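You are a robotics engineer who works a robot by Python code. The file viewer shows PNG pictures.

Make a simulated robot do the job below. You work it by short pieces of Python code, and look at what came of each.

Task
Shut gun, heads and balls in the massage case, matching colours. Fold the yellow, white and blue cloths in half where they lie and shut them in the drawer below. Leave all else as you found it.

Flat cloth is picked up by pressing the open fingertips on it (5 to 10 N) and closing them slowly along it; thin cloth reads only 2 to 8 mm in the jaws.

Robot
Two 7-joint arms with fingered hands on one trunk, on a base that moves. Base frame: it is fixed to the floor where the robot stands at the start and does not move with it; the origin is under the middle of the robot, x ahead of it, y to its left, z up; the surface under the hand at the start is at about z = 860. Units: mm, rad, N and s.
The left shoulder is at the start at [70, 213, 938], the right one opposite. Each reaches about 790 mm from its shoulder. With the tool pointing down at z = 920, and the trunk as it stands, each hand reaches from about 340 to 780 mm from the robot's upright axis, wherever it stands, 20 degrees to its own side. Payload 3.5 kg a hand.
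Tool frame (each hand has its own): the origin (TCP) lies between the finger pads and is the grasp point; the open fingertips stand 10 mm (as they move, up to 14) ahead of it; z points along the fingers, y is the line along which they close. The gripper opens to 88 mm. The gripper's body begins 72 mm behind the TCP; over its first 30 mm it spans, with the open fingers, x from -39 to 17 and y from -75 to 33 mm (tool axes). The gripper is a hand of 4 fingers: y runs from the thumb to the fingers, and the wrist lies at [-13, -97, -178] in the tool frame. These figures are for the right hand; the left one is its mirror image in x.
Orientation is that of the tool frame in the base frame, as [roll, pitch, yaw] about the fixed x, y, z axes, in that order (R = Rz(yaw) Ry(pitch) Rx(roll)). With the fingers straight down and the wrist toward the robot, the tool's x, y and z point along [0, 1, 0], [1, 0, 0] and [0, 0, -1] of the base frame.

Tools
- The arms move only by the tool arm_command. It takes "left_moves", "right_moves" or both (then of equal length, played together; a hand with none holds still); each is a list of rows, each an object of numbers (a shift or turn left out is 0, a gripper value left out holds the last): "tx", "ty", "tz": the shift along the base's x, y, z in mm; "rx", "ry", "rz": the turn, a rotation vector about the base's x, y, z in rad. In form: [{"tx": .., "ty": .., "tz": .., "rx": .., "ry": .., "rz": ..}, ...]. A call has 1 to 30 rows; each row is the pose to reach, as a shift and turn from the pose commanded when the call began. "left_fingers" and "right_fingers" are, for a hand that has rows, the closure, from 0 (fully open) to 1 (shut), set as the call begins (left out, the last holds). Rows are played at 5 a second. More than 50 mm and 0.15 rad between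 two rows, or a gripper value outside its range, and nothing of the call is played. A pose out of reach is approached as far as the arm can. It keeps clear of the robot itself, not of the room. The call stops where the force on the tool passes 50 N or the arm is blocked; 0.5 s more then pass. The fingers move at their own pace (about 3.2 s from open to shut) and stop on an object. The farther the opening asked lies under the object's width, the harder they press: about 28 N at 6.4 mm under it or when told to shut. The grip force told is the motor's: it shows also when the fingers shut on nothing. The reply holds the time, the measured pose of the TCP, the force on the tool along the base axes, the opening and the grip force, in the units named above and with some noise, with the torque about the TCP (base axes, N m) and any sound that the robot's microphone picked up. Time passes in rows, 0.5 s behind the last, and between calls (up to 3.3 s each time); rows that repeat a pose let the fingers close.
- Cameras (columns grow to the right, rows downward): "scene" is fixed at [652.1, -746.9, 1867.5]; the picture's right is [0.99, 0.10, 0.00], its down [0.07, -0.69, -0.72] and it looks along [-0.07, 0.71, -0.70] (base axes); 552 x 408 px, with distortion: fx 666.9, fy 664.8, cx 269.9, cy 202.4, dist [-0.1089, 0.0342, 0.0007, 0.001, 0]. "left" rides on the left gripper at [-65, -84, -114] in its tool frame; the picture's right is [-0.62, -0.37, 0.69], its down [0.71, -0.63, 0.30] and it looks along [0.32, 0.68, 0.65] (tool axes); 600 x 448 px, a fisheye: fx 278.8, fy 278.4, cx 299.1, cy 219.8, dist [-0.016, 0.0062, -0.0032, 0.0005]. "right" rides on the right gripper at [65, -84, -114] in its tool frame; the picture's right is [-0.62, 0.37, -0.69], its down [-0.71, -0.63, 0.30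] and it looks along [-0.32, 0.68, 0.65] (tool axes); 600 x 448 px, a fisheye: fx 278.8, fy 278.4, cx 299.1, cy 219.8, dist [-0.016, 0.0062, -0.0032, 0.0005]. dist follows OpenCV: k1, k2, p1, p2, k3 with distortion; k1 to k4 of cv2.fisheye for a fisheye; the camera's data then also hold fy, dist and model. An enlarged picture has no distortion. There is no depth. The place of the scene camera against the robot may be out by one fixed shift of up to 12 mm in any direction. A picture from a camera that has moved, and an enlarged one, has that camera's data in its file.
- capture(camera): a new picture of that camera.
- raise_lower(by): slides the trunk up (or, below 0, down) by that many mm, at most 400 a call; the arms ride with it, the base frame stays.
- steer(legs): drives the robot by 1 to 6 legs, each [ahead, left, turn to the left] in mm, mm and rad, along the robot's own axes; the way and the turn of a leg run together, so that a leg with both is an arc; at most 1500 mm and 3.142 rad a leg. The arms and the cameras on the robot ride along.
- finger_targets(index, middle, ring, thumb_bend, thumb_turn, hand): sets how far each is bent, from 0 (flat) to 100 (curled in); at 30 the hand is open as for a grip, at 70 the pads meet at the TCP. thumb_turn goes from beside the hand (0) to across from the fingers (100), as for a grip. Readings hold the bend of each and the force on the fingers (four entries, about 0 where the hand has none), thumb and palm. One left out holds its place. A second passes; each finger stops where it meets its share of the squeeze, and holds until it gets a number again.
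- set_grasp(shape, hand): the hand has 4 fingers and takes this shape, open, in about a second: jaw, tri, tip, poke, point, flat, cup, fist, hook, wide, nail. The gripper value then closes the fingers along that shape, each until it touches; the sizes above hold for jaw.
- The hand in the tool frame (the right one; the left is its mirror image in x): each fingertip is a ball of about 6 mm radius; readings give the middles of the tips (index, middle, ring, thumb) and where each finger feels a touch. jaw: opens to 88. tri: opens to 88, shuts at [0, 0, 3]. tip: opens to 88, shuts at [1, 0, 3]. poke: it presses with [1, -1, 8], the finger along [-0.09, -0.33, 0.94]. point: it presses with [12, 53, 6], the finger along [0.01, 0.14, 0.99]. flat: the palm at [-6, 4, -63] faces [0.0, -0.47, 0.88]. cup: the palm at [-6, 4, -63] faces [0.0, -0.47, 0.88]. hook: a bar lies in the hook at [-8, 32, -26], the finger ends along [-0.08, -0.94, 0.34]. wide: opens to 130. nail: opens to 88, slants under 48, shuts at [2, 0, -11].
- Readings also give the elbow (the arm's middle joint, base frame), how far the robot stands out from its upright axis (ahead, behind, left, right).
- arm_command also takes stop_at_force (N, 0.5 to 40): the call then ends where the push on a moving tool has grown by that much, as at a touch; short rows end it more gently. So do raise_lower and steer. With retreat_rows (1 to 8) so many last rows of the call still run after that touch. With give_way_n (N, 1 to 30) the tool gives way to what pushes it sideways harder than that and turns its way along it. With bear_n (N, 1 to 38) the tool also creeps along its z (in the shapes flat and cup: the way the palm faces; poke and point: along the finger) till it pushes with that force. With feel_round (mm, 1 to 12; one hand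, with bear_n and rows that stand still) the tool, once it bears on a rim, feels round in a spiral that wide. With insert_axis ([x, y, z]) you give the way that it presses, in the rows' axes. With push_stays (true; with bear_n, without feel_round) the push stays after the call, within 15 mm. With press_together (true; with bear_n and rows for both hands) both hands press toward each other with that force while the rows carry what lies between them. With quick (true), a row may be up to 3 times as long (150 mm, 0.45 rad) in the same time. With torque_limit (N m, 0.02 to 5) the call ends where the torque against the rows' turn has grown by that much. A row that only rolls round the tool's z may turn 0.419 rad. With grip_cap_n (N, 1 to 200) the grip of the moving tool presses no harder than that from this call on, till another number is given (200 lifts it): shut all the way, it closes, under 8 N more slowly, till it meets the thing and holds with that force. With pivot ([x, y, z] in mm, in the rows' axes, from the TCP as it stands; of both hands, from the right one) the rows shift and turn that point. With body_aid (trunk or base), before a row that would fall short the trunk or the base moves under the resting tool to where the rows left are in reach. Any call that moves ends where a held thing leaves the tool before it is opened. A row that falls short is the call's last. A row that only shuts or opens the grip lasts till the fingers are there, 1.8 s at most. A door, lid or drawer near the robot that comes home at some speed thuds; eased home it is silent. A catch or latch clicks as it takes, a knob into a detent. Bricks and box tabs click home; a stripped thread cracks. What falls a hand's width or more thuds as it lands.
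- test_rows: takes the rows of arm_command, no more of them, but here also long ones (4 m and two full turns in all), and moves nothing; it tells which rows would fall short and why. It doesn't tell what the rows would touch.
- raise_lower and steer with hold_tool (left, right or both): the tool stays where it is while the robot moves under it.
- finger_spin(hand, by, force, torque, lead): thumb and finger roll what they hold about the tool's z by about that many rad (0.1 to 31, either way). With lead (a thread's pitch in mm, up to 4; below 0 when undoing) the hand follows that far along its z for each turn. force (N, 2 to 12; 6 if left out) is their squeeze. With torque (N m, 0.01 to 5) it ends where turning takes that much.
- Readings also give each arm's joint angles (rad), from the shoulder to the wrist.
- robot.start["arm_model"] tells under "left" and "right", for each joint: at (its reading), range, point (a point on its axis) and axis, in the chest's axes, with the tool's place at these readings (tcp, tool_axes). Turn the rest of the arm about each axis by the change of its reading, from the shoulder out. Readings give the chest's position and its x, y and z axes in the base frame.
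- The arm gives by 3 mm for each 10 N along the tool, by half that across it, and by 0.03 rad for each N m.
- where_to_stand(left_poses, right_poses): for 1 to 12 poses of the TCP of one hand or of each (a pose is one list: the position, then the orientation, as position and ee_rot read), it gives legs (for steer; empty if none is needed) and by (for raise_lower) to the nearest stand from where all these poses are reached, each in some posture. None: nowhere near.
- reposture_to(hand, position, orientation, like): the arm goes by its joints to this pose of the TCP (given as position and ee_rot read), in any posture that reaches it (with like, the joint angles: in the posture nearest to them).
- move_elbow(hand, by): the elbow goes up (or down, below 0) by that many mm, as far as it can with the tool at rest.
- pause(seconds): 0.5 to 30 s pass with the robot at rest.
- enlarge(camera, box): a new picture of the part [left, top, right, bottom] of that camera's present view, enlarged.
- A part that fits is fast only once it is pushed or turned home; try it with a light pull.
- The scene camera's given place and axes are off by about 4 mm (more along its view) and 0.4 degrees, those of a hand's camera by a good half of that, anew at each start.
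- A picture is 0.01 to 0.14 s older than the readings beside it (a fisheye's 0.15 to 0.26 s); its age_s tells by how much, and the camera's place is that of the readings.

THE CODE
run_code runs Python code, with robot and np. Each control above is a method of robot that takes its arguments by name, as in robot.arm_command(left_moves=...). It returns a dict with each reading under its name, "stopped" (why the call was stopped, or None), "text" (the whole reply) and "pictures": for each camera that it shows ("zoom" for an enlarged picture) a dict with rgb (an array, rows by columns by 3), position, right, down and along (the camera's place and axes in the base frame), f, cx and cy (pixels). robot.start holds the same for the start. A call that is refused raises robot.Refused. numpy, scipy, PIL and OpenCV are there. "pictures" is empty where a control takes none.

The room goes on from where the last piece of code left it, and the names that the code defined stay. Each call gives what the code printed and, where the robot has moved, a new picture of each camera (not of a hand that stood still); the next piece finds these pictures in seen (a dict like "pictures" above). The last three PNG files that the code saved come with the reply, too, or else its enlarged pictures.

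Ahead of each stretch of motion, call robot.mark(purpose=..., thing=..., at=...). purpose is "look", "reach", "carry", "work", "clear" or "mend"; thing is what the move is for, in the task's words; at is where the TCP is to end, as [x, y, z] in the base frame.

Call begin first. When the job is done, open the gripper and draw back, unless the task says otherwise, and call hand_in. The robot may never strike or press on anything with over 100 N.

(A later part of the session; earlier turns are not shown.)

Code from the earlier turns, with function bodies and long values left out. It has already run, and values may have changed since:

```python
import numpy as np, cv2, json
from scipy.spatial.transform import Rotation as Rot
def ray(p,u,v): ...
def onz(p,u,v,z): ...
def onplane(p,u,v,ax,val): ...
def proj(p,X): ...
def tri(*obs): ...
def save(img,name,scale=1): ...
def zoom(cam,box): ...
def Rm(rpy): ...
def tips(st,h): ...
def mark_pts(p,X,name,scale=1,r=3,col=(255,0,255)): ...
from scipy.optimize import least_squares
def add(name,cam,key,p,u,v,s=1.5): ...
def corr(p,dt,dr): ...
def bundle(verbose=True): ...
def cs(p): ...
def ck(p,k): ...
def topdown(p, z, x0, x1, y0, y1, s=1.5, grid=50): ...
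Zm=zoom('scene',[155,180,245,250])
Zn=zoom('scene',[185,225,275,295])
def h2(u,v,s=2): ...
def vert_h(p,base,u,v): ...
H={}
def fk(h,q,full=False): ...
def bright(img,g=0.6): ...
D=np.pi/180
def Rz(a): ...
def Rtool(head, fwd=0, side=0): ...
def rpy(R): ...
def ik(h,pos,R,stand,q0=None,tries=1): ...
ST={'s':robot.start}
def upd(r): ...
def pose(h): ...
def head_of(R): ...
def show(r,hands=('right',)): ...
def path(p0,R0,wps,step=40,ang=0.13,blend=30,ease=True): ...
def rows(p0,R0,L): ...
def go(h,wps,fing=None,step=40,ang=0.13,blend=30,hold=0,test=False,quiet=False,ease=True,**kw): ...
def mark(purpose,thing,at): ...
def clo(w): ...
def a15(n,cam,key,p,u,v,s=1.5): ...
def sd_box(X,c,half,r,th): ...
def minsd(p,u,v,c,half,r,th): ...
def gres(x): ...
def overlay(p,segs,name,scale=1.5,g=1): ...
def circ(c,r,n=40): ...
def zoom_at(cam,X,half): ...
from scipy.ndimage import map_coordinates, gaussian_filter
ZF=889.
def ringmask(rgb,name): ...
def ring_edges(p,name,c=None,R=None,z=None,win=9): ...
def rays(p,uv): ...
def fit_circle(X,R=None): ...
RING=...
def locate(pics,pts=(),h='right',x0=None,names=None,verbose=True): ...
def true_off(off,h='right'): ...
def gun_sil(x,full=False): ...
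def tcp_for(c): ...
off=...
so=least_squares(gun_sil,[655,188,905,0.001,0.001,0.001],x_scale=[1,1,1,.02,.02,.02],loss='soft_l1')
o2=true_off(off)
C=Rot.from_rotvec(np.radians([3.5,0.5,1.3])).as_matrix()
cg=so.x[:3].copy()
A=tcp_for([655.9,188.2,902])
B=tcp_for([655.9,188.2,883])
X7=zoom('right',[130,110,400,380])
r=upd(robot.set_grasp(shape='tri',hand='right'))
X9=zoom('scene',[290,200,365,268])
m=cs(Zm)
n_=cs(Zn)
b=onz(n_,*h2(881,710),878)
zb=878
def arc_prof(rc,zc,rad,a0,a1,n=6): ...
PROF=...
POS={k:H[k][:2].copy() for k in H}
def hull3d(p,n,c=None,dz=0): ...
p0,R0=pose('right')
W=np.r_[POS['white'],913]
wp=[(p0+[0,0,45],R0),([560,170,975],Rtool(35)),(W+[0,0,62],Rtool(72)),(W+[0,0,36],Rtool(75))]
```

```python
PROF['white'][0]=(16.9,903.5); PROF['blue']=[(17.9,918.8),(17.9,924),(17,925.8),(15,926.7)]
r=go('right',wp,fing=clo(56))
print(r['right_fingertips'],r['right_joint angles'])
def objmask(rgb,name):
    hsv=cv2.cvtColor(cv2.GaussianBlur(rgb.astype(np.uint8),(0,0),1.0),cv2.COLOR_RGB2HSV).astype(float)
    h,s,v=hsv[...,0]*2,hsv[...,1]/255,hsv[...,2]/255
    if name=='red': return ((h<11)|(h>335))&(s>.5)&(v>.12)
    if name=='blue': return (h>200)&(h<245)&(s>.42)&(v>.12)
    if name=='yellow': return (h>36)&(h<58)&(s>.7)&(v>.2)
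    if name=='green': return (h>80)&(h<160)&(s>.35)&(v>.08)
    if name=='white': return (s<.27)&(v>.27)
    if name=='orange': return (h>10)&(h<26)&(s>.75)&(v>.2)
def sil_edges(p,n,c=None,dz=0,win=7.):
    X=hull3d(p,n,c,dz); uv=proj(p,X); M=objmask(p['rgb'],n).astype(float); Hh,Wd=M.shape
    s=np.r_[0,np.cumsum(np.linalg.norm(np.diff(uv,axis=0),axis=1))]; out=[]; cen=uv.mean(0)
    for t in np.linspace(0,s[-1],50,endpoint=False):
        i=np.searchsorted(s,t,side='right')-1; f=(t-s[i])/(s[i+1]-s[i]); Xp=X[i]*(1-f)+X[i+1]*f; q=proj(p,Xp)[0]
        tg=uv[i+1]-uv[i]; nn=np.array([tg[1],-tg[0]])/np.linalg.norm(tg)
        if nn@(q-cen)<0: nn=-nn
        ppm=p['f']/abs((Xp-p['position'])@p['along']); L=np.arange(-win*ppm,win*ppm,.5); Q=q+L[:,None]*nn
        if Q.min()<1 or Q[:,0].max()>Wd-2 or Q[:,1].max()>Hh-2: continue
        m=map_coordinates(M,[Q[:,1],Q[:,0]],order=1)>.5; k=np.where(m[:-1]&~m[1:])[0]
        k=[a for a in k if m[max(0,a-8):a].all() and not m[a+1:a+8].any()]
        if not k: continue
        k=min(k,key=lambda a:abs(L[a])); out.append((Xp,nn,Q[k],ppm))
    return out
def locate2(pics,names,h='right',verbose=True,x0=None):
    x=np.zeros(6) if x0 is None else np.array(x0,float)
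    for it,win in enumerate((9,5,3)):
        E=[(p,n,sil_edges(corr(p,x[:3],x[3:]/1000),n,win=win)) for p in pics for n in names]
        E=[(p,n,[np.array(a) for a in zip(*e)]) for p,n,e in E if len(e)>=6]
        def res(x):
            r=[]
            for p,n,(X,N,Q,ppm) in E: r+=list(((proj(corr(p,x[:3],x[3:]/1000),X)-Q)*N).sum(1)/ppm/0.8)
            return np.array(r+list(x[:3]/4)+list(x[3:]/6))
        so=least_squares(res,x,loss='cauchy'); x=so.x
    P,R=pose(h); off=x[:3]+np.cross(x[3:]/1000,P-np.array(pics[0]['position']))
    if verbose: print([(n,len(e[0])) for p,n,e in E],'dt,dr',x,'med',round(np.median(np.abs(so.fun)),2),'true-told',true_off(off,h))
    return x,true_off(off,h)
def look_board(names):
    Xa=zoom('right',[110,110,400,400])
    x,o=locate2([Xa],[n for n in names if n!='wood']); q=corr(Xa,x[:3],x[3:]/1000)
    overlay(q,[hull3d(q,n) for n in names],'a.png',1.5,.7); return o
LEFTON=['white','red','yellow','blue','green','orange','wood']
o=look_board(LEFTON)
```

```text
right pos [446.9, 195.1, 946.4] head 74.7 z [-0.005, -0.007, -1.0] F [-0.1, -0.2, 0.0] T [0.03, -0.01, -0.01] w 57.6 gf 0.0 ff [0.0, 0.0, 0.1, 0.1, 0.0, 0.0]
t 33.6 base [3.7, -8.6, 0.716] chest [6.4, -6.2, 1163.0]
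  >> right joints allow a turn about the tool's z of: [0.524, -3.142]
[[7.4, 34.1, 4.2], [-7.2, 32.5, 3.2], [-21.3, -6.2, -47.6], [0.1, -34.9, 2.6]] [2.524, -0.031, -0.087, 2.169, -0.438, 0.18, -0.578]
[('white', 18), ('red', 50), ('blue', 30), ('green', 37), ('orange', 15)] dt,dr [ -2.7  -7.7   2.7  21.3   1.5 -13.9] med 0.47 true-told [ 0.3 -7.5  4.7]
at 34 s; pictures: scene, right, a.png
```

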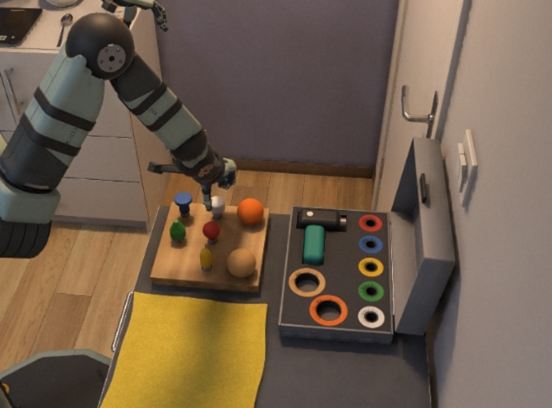

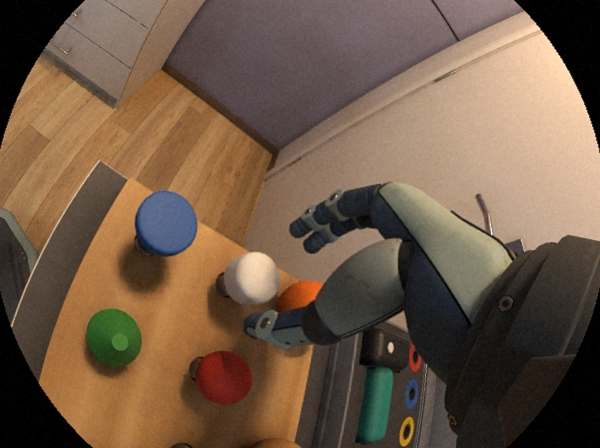

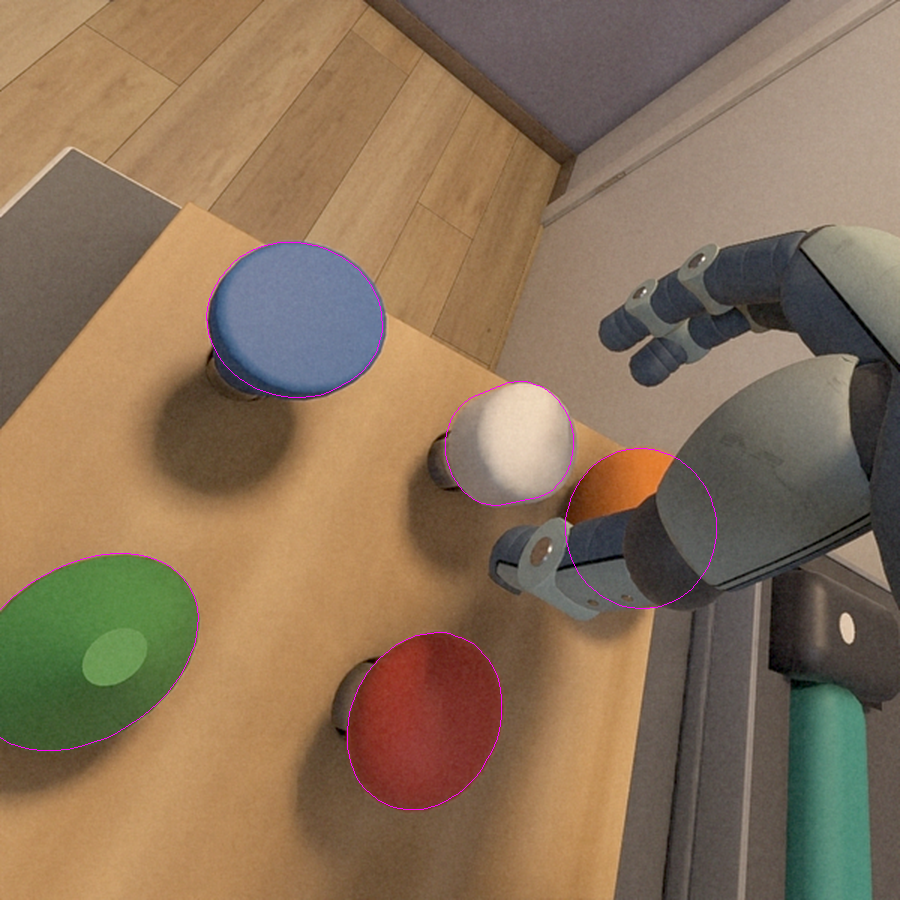

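```python
def close(h,w_now,w_obj,cap,**kw):
    n=int(np.ceil(max(0,(w_now-w_obj+3)/27.5+0.1)/0.2))
    p,R=pose(h)
    a={h+'_moves':[{'tx':0}]*max(1,n),h+'_fingers':1.0}
    r=upd(robot.arm_command(**a,grip_cap_n=cap,**kw)); show(r,(h,)); print(r[h+'_fingertips']); return r
mark('reach','white head',W-o)
r=go('right',[(W-o+[0,0,22],Rtool(75)),(W-o,Rtool(75))],step=18,blend=8)
r=close('right',57,34,14)
Xa=zoom('right',[200,170,380,380]); save(bright(Xa['rgb'],.7),'a.png',1.3)
Xb=zoom('scene',[175,165,265,232]); save(bright(Xb['rgb'],.7),'b.png',1.6)
```

```text
right pos [446.8, 200.5, 909.1] head 75.0 z [0.003, 0.005, -1.0] F [0.2, 0.0, 0.2] T [0.0, 0.02, 0.0] w 57.6 gf 0.0 ff [0.1, 0.0, 0.1, 0.1, 0.0, 0.0]
t 34.6 base [3.7, -8.6, 0.716] chest [5.6, -6.3, 1162.9]
  >> right joints allow a turn about the tool's z of: [0.524, -3.142]
right pos [447.1, 200.4, 908.7] head 75.1 z [0.003, 0.003, -1.0] F [0.3, -0.2, 0.1] T [0.02, 0.04, 0.02] w 17.2 gf 14.2 ff [9.4, 3.8, 0.0, 0.0, 11.5, 0.0]
t 37.6 base [3.7, -8.6, 0.716] chest [5.5, -6.3, 1162.9]
  >> right joints allow a turn about the tool's z of: [0.524, -3.142]
[[7.0, 14.1, 2.9], [-8.6, 9.2, 1.3], [-20.4, -5.9, -54.7], [0.1, -14.1, 2.1]]
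at 38 s; pictures: scene, right, a.png, b.png
```

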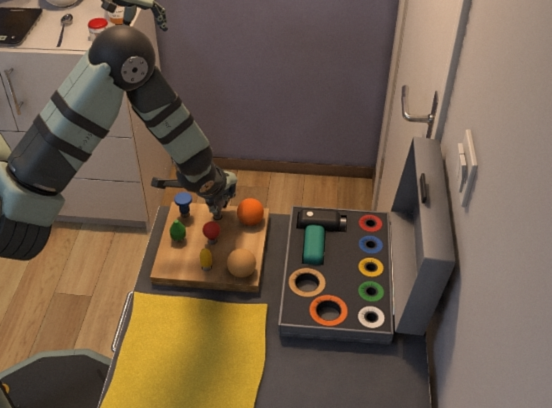

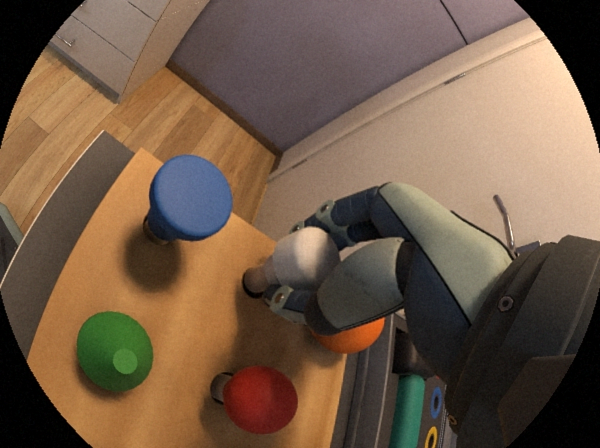

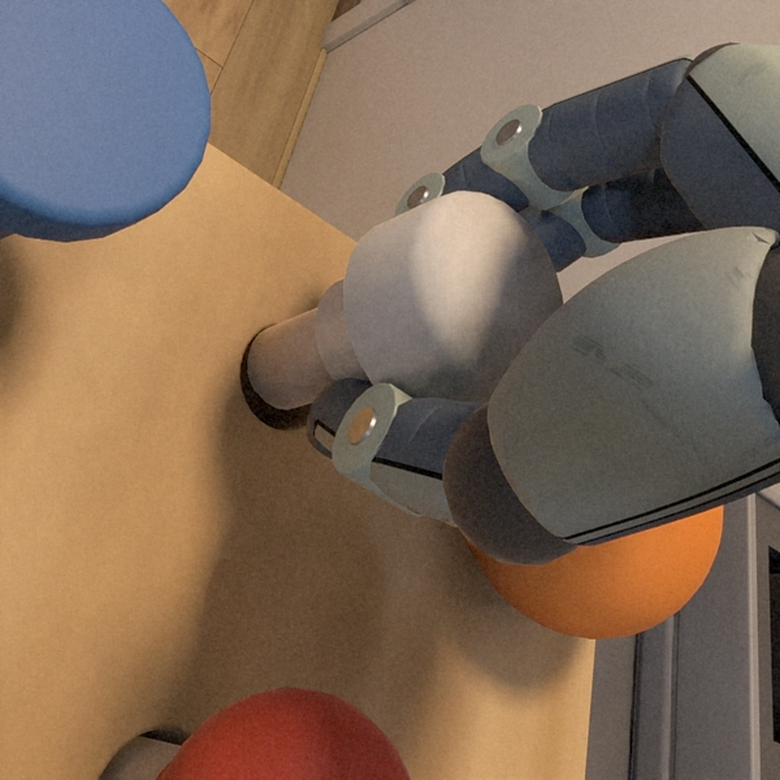

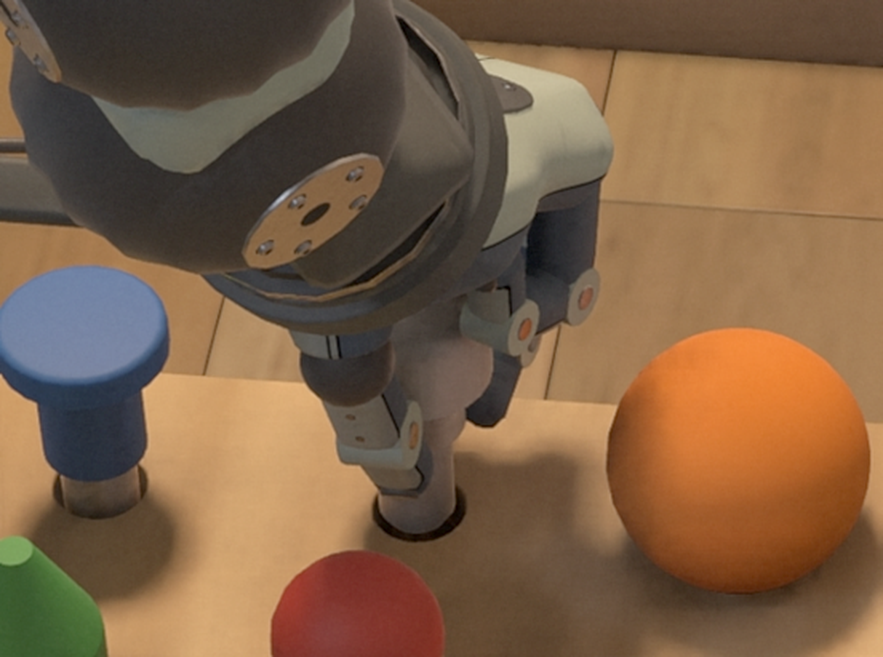

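```python
Xa=zoom('right',[70,130,330,440]); Xc=zoom('right',[200,170,400,380])
x,o=locate2([Xa,Xc],['red','blue','green','orange']); q=corr(Xa,x[:3],x[3:]/1000)
overlay(q,[hull3d(q,n) for n in LEFTON],'a.png',1.5,.7)
T=tips(ST['s'],'right')
overlay(cs(Xb),[t for t in T]+[t for t in T+o]+[hull3d(cs(Xb),'white')],'b.png',2,.7)
print(T,T+o)
```

```text
[('red', 50), ('blue', 29), ('green', 50), ('orange', 20), ('red', 15), ('blue', 18), ('orange', 21)] dt,dr [-1.4 -6.1 -2.8  3.7 -7.2 -2. ] med 0.47 true-told [ 1.8 -7.  -1.2]
[[444.  215.8 905.8]
 [457.8 207.1 907.5]
 [465.1 189.3 963.4]
 [443.4 186.8 906.5]] [[445.8 208.8 904.7]
 [459.6 200.1 906.3]
 [467.  182.3 962.3]
 [445.2 179.8 905.4]]
at 38 s; pictures: a.png, b.png
```

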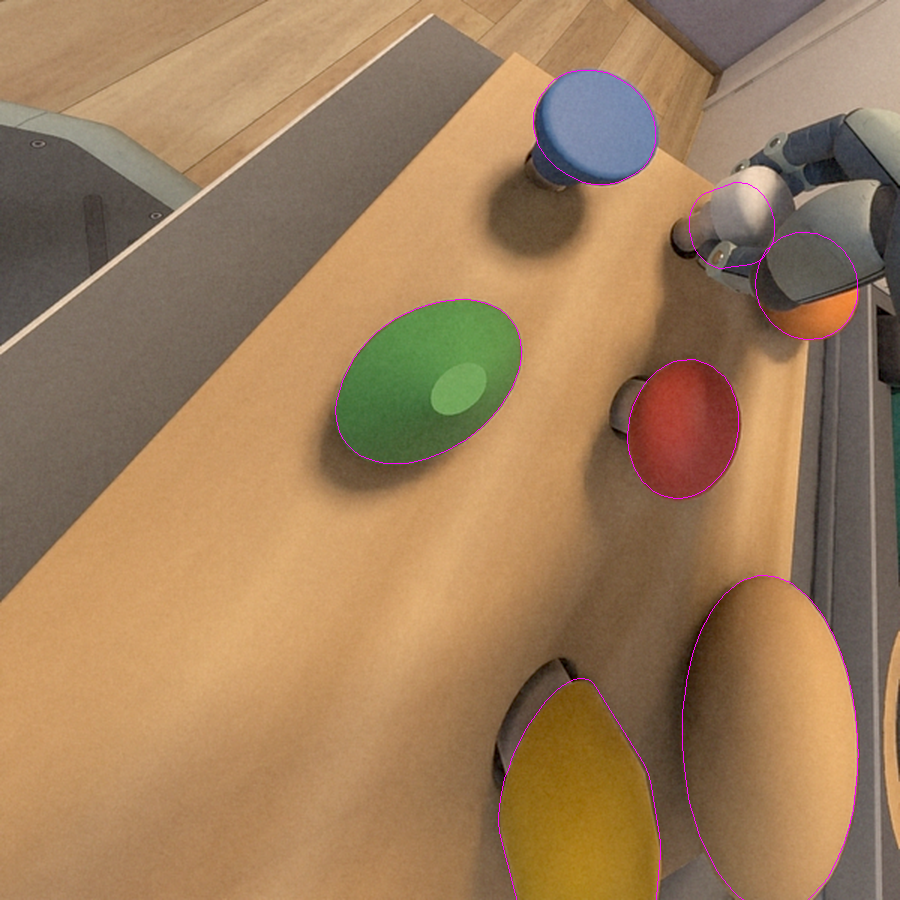

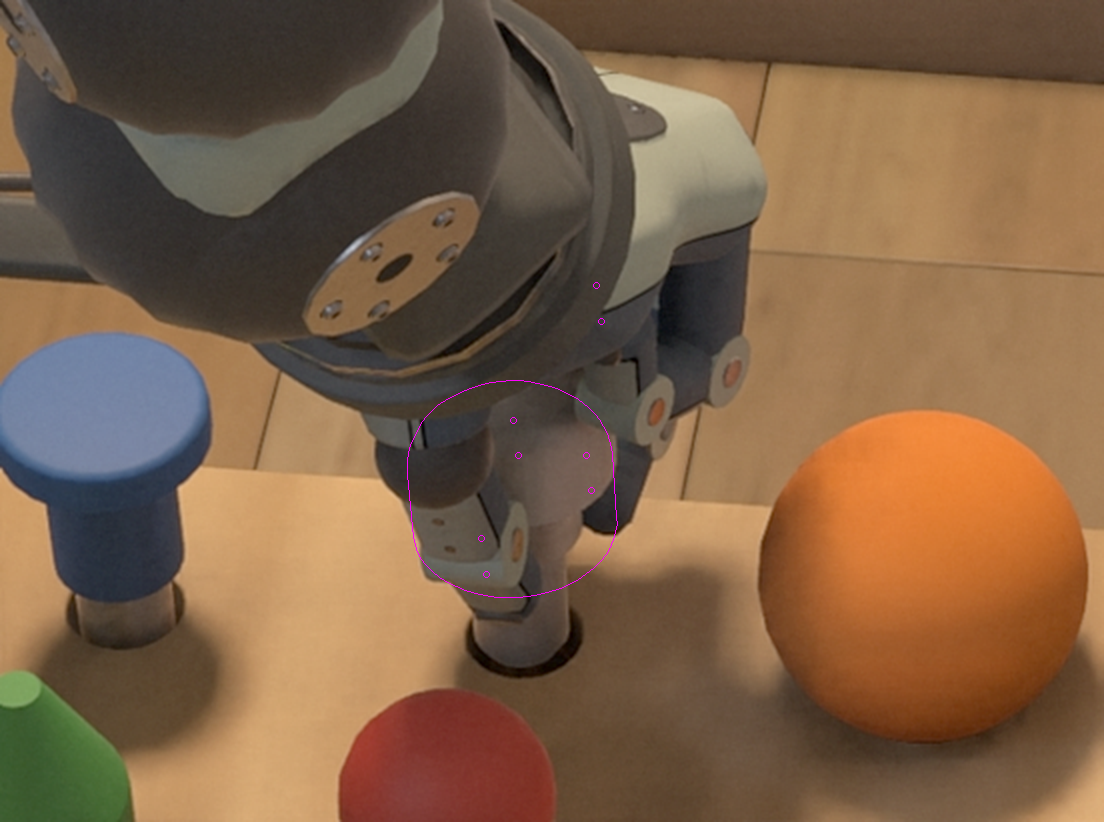

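```python
p0,R0=pose('right')
HT=np.r_[RING['white'][0],938]+[-1,4,4]
mark('carry','white head',HT-[0,0,36])
wp=[(p0+[0,0,72],R0),([600,110,985],Rtool(45)),(HT+[-8,6,35],Rtool(17)),(HT,Rtool(15))]
r=go('right',wp,step=42,blend=25); print(r['right_fingertips'],r['right_joint angles'])
Xa0=zoom('right',[130,90,400,380])
```

```text
right pos [757.7, -32.4, 941.3] head 14.9 z [-0.001, -0.002, -1.0] F [0.0, -0.3, -0.2] T [0.04, 0.0, 0.01] w 16.0 gf 13.7 ff [9.2, 4.1, 0.0, 0.0, 11.7, 0.1]
t 41.4 base [3.7, -8.6, 0.716] chest [6.4, -7.2, 1162.3]
  >> right joints allow a turn about the tool's z of: [1.745, -1.047]
[[7.5, 12.9, 3.1], [-8.3, 8.1, 1.7], [-20.4, -3.9, -54.7], [0.1, -14.1, 2.1]] [2.297, 0.433, -0.473, 1.478, -0.173, -0.093, -0.061]
at 41 s; pictures: scene, right, 090_zoom.png
```

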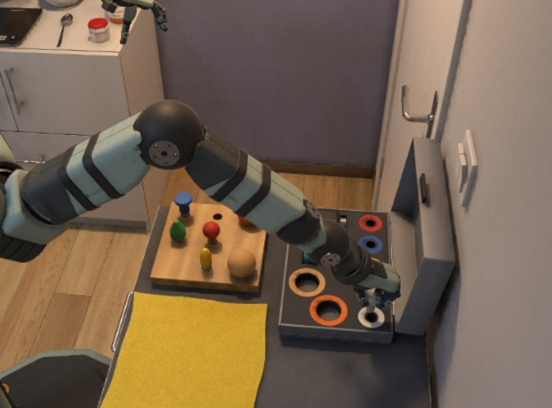

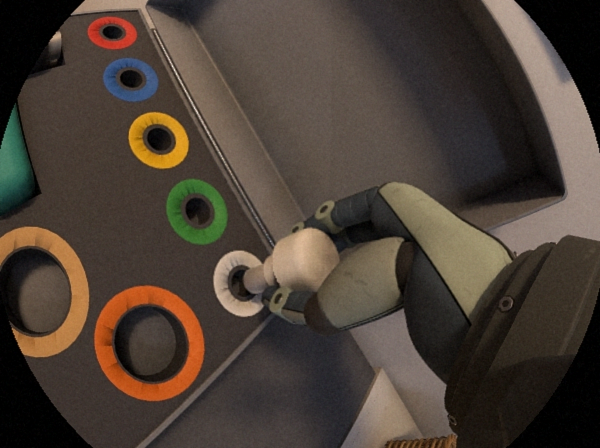

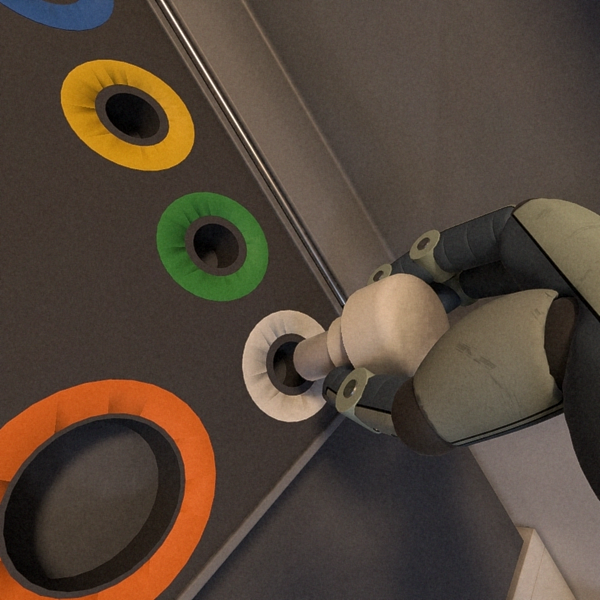

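```python
Xa=zoom('right',[130,90,400,380])
x0_,_=locate([Xa0]); x,off=locate([Xa])
def stem_views():
    P,R=pose('right'); c=P+[0,0,-28]
    A=zoom_at('right',c,55); B=zoom_at('scene',c,32)
    save(bright(A['rgb'],.6),'a.png',1.5); save(bright(B['rgb'],.6),'b.png',1.6); return A,B
SA,SB=stem_views()
```

```text
rings [('blue', 13), ('yellow', 48), ('green', 48), ('white', 37), ('orange', 25)] dt,dr [-1.1 -2.4 -6.1 -8.6 -1.4  3.8] rms 0.19 TCP seen-told [-0.8 -3.  -5.6]
rings [('blue', 13), ('yellow', 48), ('green', 48), ('white', 37), ('orange', 25)] dt,dr [-1.2 -2.4 -6.2 -8.6 -2.1  3.9] rms 0.2 TCP seen-told [-0.8 -3.  -5.6]
at 41 s; pictures: a.png, b.png
```

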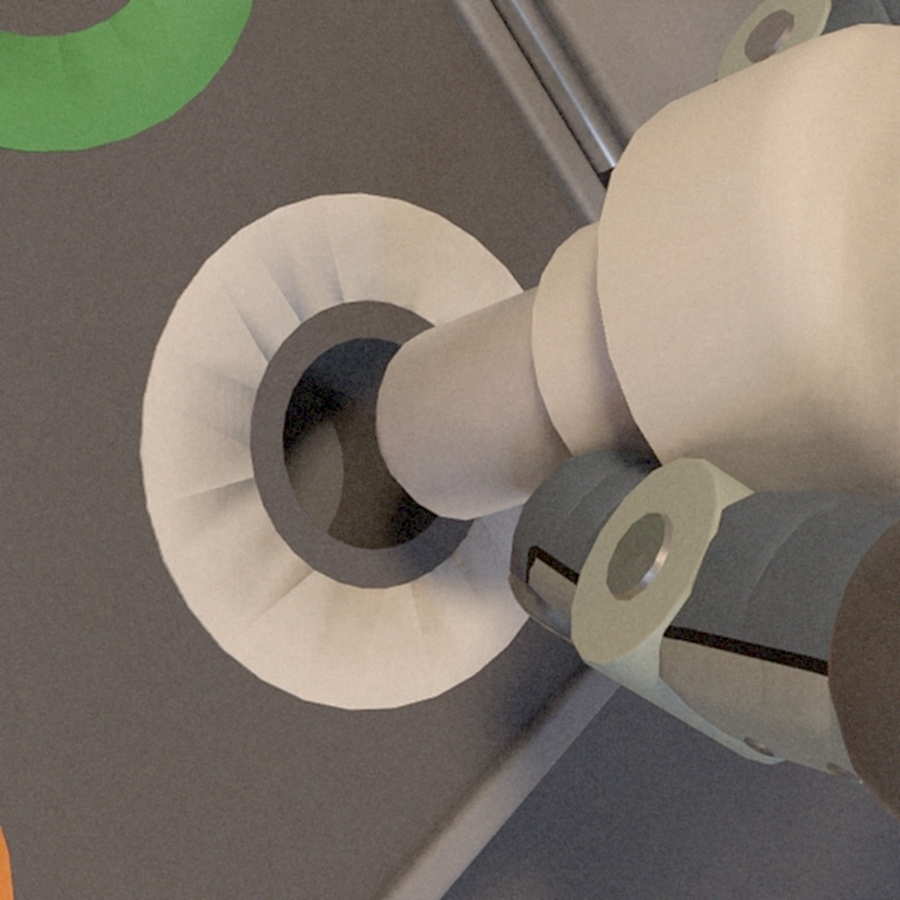

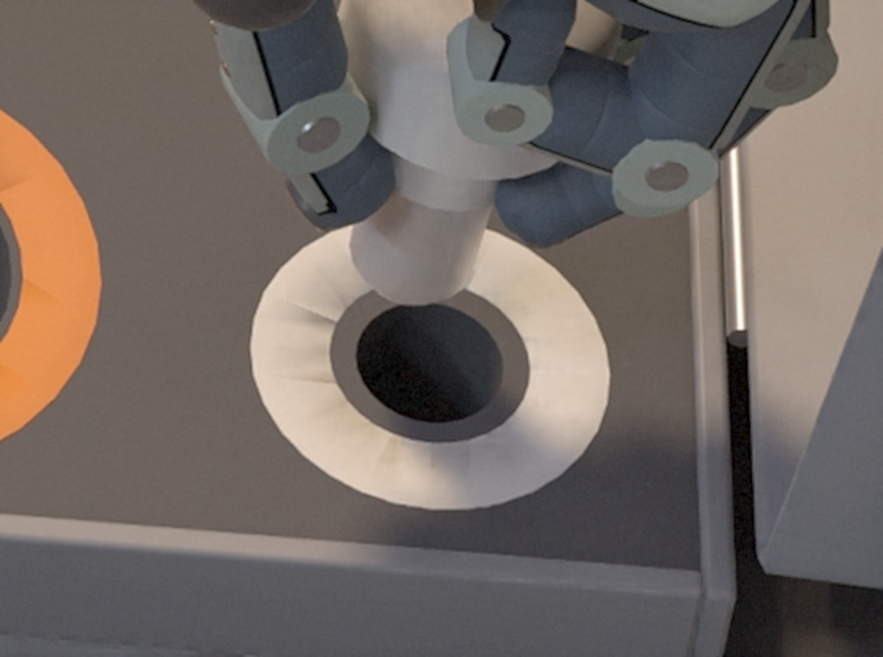

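```python
def sd_cyl(X,b,a,r,z0,z1):
    t=(X-b)@a; rad=np.linalg.norm(X-b-t[:,None]*a,axis=1)
    q=np.stack([rad-r,np.abs(t-(z0+z1)/2)-(z1-z0)/2],1)
    return np.linalg.norm(np.maximum(q,0),axis=1)+np.minimum(q.max(1),0)
def fit_head(items,b0):
    # items: (pic,scale,[(u,v)],(r,z0,z1)) ; z0==z1: sphere at z0
    RS=[(ray(p,*h2(u,v,s)),g) for p,s,L,g in items for u,v in L]
    def res(x):
        b=x[:3]; a=np.array([x[3]/100,x[4]/100,1]); a/=np.linalg.norm(a); out=[]
        for (o,d),(r_,z0,z1) in RS:
            c=b+a*(z0+z1)/2
            if z0==z1: out.append(np.linalg.norm(np.cross(c-o,d))-r_); continue
            t=(c-o)@d+np.linspace(-35,35,701); out.append(sd_cyl(o+t[:,None]*d,b,a,r_,z0,z1).min())
        return out
    so=least_squares(res,[*b0,.5,.5],loss='soft_l1',f_scale=.5,diff_step=None)
    a=np.array([so.x[3]/100,so.x[4]/100,1]); a/=np.linalg.norm(a)
    print('stem end',so.x[:3],'tilt deg',np.degrees(a[:2]),'res',so.fun); return so.x[:3],a
sa=corr(SA,x[:3],x[3:]/1000); sb=cs(SB)
STEM=(8.1,0,25.3)
b,a=fit_head([(sa,1.5,[(430,329),(520,293),(480,517),(518,507),(378,400),(381,450),(410,497),(450,518),(395,352)],STEM),
 (sa,1.5,[(680,97),(800,48),(600,280),(620,160),(620,380)],(16.9,38.8,55)),
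 (sb,1.6,[(487,225),(478,265),(351,240),(365,280),(415,305),(460,293)],STEM),
 (sb,1.6,[(400,155),(470,179),(540,170),(617,40)],(16.9,38.8,55))],[757,-37,905])
```

```text
stem end [754.7 -35.2 907. ] tilt deg [3.5 1.7] res [-0.2 -0.1  0.   0.1 -0.3 -0.1 -0.1 -0.1 -0.2  0.1 -0.2  0.3  0.3  0.3 -0.2  0.  -0.  -0.6 -0.7 -0.6 -0.1  0.3  0.4  0.4]
at 41 s; pictures: none, as the robot has not moved
```

```python
def insert(name,b,a,off,zend=861,f=4):
    p0,R0=pose('right'); o=true_off(off)
    ax=np.cross(a,[0,0,1]); C=Rot.from_rotvec(ax/max(np.linalg.norm(ax),1e-9)*np.arccos(a[2])).as_matrix()
    rel=C@(p0+o-b); t=RING[name][0]
    A=np.r_[t,min(b[2],897)]+rel-o; B=np.r_[t,zend]+rel-o
    mark('carry',name+' head',B+[0,0,3])
    p0,R0=pose('right')
    L=path(p0,R0,[(A,C@R0)],step=6,ang=.05,ease=False)+path(A,C@R0,[(B,C@R0)],step=4.5,ease=False)
    r=upd(robot.arm_command(right_moves=rows(p0,R0,L),stop_at_force=f)); show(r)
    print('stem end now about',pose('right')[0]+o-rel); return r
r=insert('white',b,a,off)
SA,SB=stem_views()
```

```text
STOPPED: stopped in row 10 (right hand): the force on the tool changed by as much as was asked; the commanded pose now lies on the row's line, as far along as the tool got
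right pos [759.9, -34.9, 905.9] head 14.8 z [0.058, 0.033, -0.998] F [0.0, -0.4, 0.4] T [0.0, 0.01, 0.0] w 16.4 gf 14.1 ff [8.9, 4.5, 0.0, 0.0, 12.6, 0.1]
t 43.9 base [3.7, -8.6, 0.716] chest [6.3, -7.3, 1162.3]
  >> right joints allow a turn about the tool's z of: [1.92, -1.047] | stopped in row 10 (right hand): the force on the tool changed by as much as was asked; the commanded pose now lies on the row's line, as far along as the tool got
stem end now about [758.7 -36.8 871.6]
at 44 s; pictures: scene, right, a.png, b.png
```

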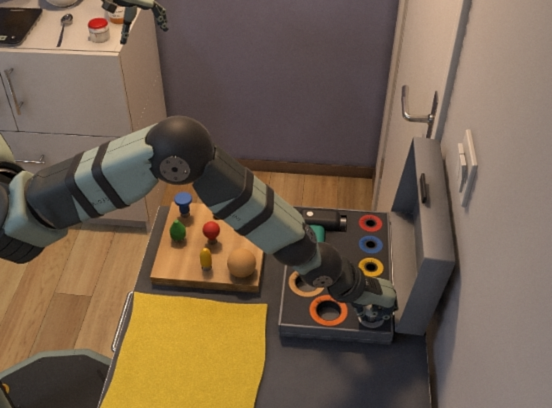

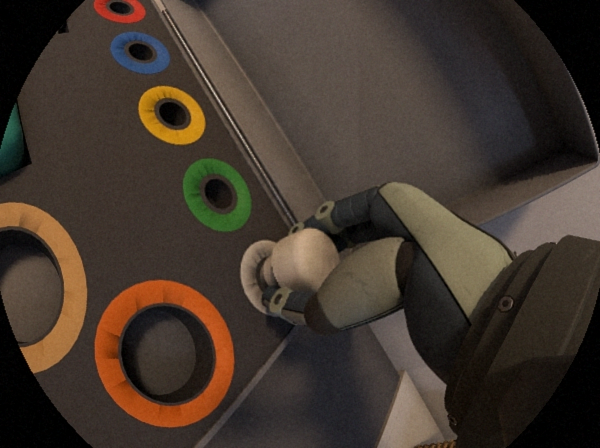

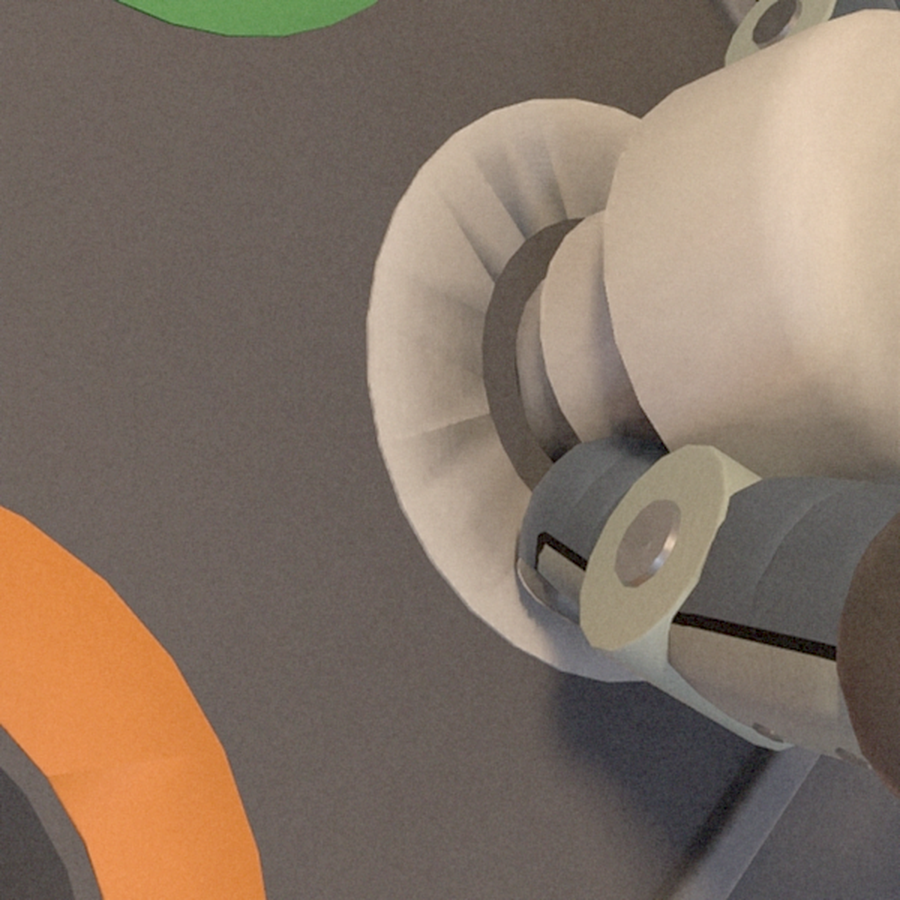

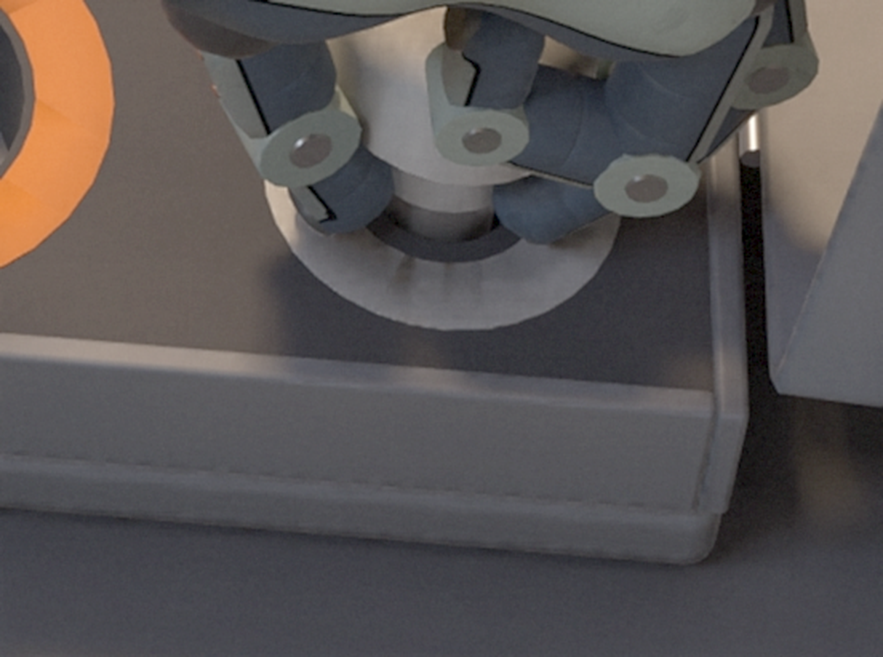

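```python
def release(h,w_now,w_to,dz=1.5):
    n=max(1,int(np.ceil(((w_to-w_now)/27.5-0.4)/0.2)))
    r=upd(robot.arm_command(**{h+'_moves':[{'tz':dz*(i+1)/n} for i in range(n)],h+'_fingers':clo(w_to)})); show(r,(h,)); return r
mark('clear','white head',pose('right')[0])
r=release('right',16,52)
SA,SB=stem_views()
q=cs(SB); overlay(q,[hull3d(q,'white',RING['white'][0],-1)],'b.png',1.6,.6)
```

```text
right pos [759.9, -35.3, 907.1] head 14.8 z [0.06, 0.033, -0.998] F [-0.6, 0.0, 0.5] T [0.0, -0.03, -0.02] w 50.8 gf 0.1 ff [0.1, 0.4, 0.0, 0.0, 0.2, 0.1]
t 46.9 base [3.7, -8.6, 0.716] chest [6.3, -7.3, 1162.3]
  >> right joints allow a turn about the tool's z of: [1.92, -1.047]
at 47 s; pictures: scene, right, a.png, b.png
```

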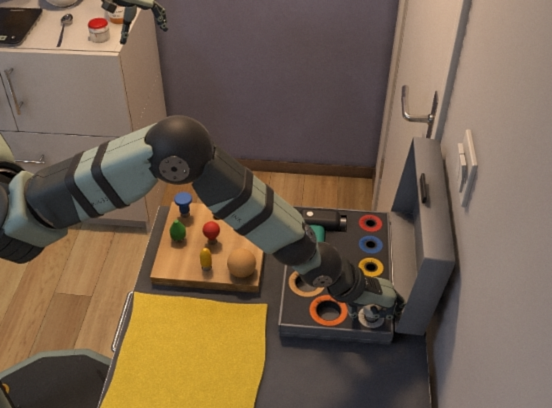

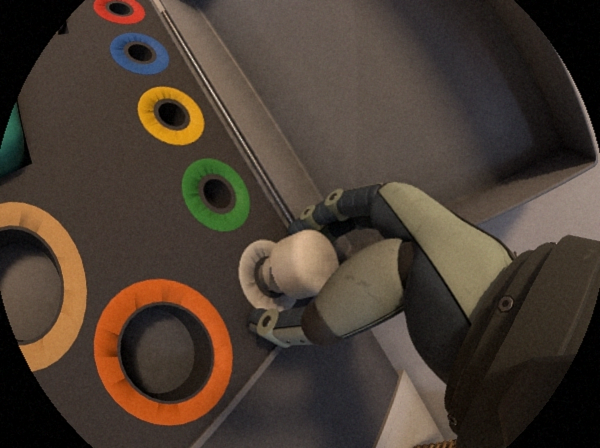

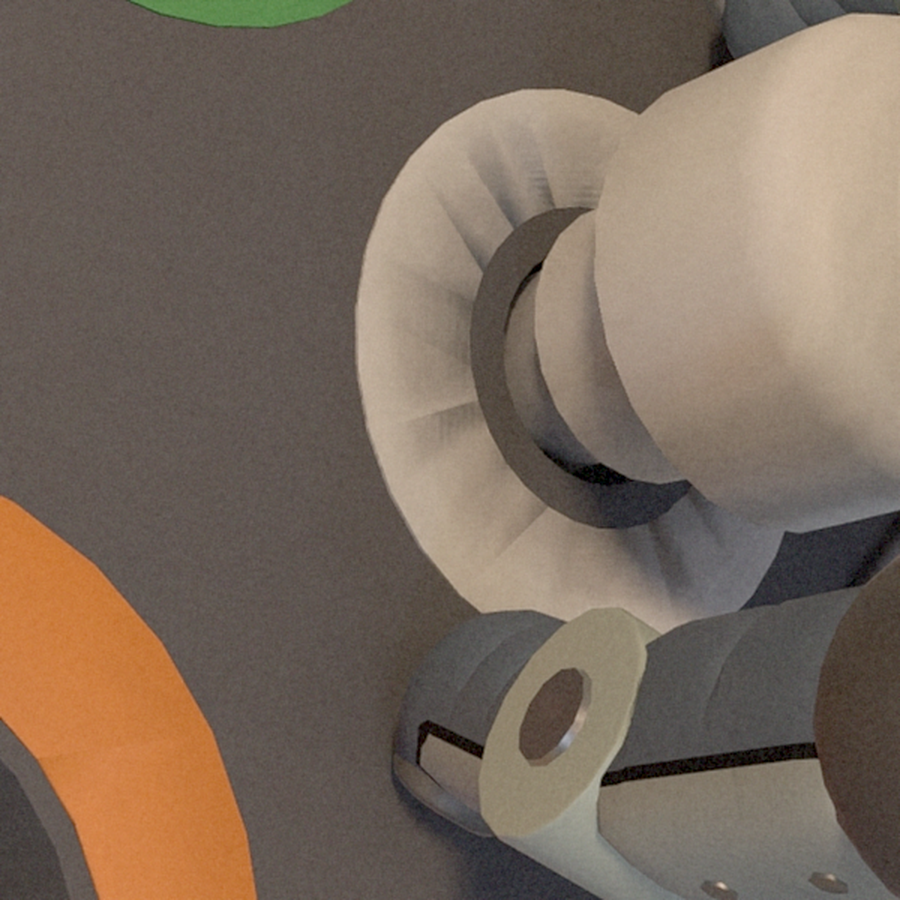

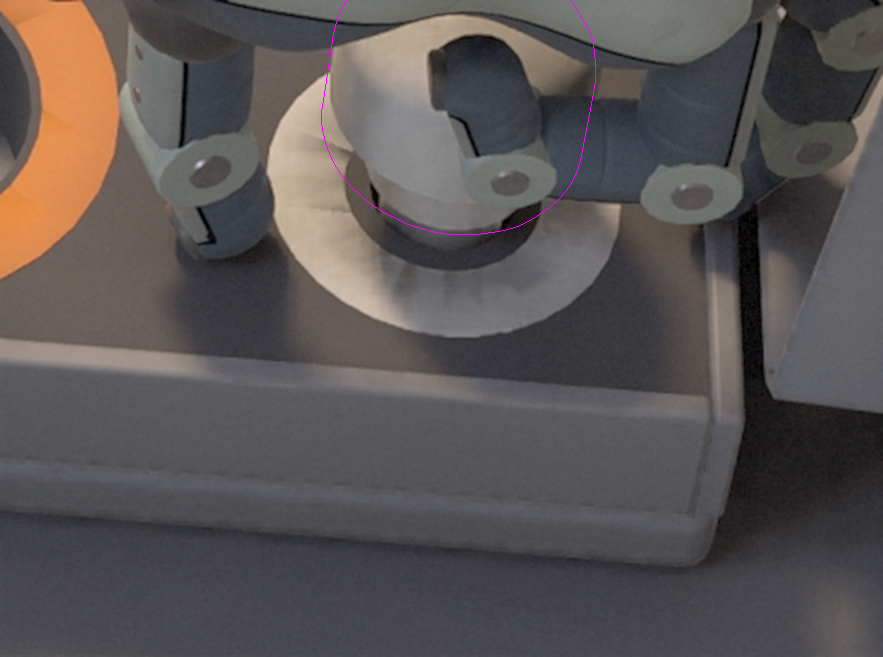

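```python
for u,v in [(343,460),(325,410),(331,533),(338,435),(341,495)]:
    for zz in np.arange(885,855,-.25):
        X=onz(sa,*h2(u,v,1.5),zz)
        if zz<880 and np.linalg.norm(X[:2]-RING['white'][0])>9.4: print(zz,end=' '); break
Xa=zoom('right',[130,90,400,380]); x,off=locate([Xa]); sa2=corr(SA,x[:3],x[3:]/1000); sb2=cs(SB)
b,a=fit_head([(sa2,1.5,[(680,95),(800,40),(595,260),(612,160),(625,390),(700,497),(850,522)],(16.9,38.8,55)),
 (sa2,1.5,[(535,310),(550,390),(600,455),(670,484),(555,240)],(10.6,25.3,38.8)),
 (sb2,1.6,[(330,80),(345,142),(400,190),(450,203),(590,75)],(16.9,38.8,55)),
 (sb2,1.6,[(400,217),(450,231),(485,226)],(10.6,25.3,38.8))],[758,-37,870])
Xd=zoom('right',[185,155,250,225]); save(bright(Xd['rgb'],.45),'a.png',1.5)
```

```text
869.0 869.0 870.5 869.0 869.0 rings [('yellow', 40), ('green', 48), ('white', 23), ('orange', 24)] dt,dr [-2.  -0.9 -5.3 -8.9  0.9  2.2] rms 0.65 TCP seen-told [-2.  -1.6 -5.1]
stem end [758.  -36.8 869.3] tilt deg [ 1.1 -0. ] res [-0.3 -0.2 -0.2 -0.1 -0.2 -0.1 -0.2  0.2  0.  -0.2  0.2  0.5 -0.4 -0.2 -0.2 -0.4 -1.1  0.2  0.1  0.1]
at 47 s; pictures: a.png
```

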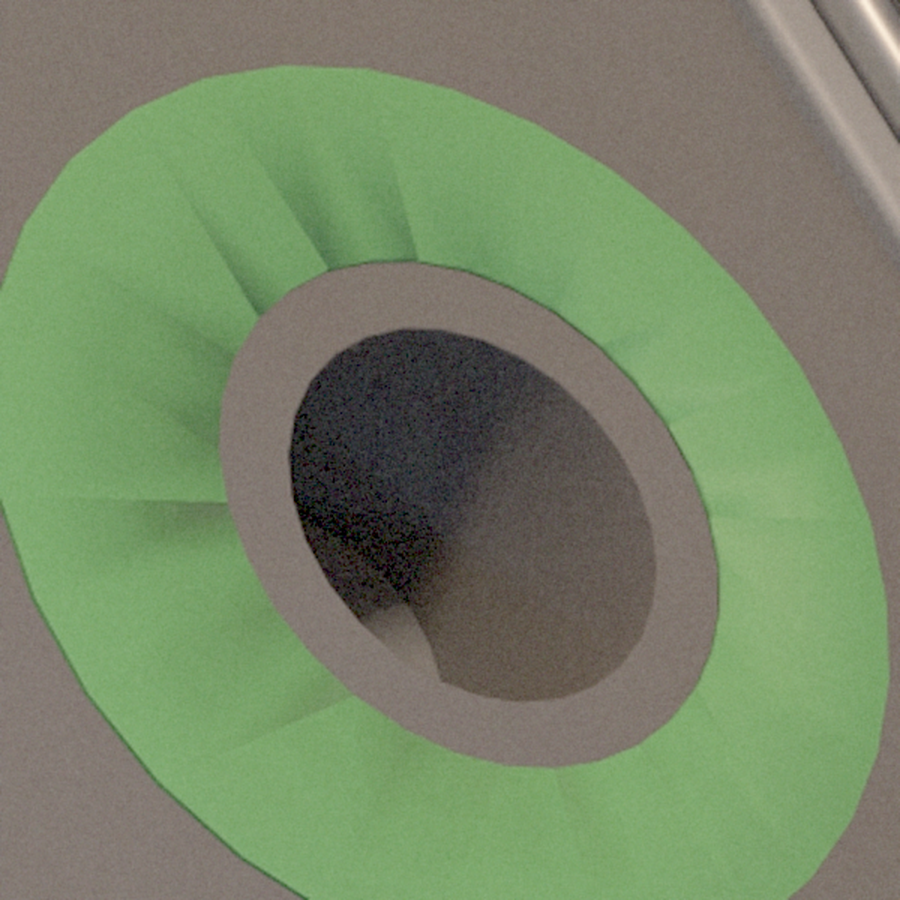

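```python
def rob(r): r=np.asarray(r); return np.sign(r)*np.sqrt(np.log1p(r*r))
def locate2(pics,names,h='right',verbose=True,x0=None,rings=()):
    x=np.zeros(6) if x0 is None else np.array(x0,float)
    for it,win in enumerate((7,4,3)):
        E=[(p,n,sil_edges(corr(p,x[:3],x[3:]/1000),n,win=win)) for p in pics for n in names]
        E=[(p,n,[np.array(a) for a in zip(*e)]) for p,n,e in E if len(e)>=6]
        ER=[]
        if it:
            for p in pics:
                for n in rings:
                    e=ring_edges(corr(p,x[:3],x[3:]/1000),n,win=6)
                    if len(e)>=10: ER.append((n,np.array(p['position']),rays(p,e)))
        def res(x):
            r=[]; Rr=Rot.from_rotvec(x[3:]/1000).as_matrix()
            for p,n,(X,N,Q,ppm) in E: r+=list(.6*rob(((proj(corr(p,x[:3],x[3:]/1000),X)-Q)*N).sum(1)/ppm/0.8))
            for n,o,d in ER:
                d2=d@Rr.T; o2=o+x[:3]; X=o2+d2*((ZF-o2[2])/d2[:,2])[:,None]
                r+=list(.6*rob((np.hypot(*(X[:,:2]-RING[n][0]).T)-RING[n][1])/1.))
            return np.array(r+list(x[:3]/5)+list(x[3:]/5))
        so=least_squares(res,x); x=so.x
    P,R=pose(h); off=x[:3]+np.cross(x[3:]/1000,P-np.array(pics[0]['position']))
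    if verbose: print([(n,len(e[0])) for p,n,e in E],[(n,len(d)) for n,o,d in ER],'dt,dr',x,'med',round(np.median(np.abs(so.fun)),2),'true-told',true_off(off,h))
    return x,true_off(off,h)
def look_board(names,x0=(-1,-6,-2,0,0,0)):
    Xa=zoom('right',[130,130,400,400]); Xc=zoom('right',[50,130,230,420]); Xe=zoom('right',[200,300,460,448])
    x,o=locate2([Xa,Xc,Xe],[n for n in names if n!='wood'],x0=x0,rings=['red','blue','yellow','green','orange','wood']); q=corr(Xa,x[:3],x[3:]/1000)
    overlay(q,[hull3d(q,n) for n in names],'a.png',1.5,.7); return o
LEFTON=['red','yellow','blue','green','orange','wood']
OB=np.array([2.5,-7,-2])
p0,R0=pose('right')
W=np.r_[POS['red'],913]
mark('reach','red head',W-OB)
wp=[(p0+[0,0,48],R0),([700,-10,985],Rtool(25)),(W-OB+[15,-8,62],Rtool(72)),(W-OB+[0,0,34],Rtool(75))]
r=go('right',wp,fing=clo(54),step=45)
o=look_board(LEFTON)
```

```text
right pos [445.6, 131.2, 949.8] head 74.9 z [0.004, -0.005, -1.0] F [0.0, 0.2, 0.2] T [-0.04, -0.01, -0.01] w 53.2 gf 0.0 ff [0.0, 0.1, 0.1, 0.1, 0.0, 0.0]
t 50.3 base [3.7, -8.6, 0.716] chest [5.5, -6.8, 1162.4]
  >> right joints allow a turn about the tool's z of: [0.524, -2.793]
[('red', 50), ('yellow', 21), ('blue', 34), ('green', 50), ('orange', 27), ('red', 50), ('yellow', 21), ('blue', 30), ('green', 50), ('orange', 28), ('red', 49), ('yellow', 22), ('orange', 20)] [('wood', 18), ('orange', 13), ('wood', 42), ('blue', 33), ('yellow', 39), ('green', 48), ('orange', 26), ('wood', 48)] dt,dr [-1.  -7.2 -1.8 10.4  4.4  4.5] med 0.35 true-told [ 0.5 -6.8 -0.7]
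at 50 s; pictures: scene, right, a.png
```

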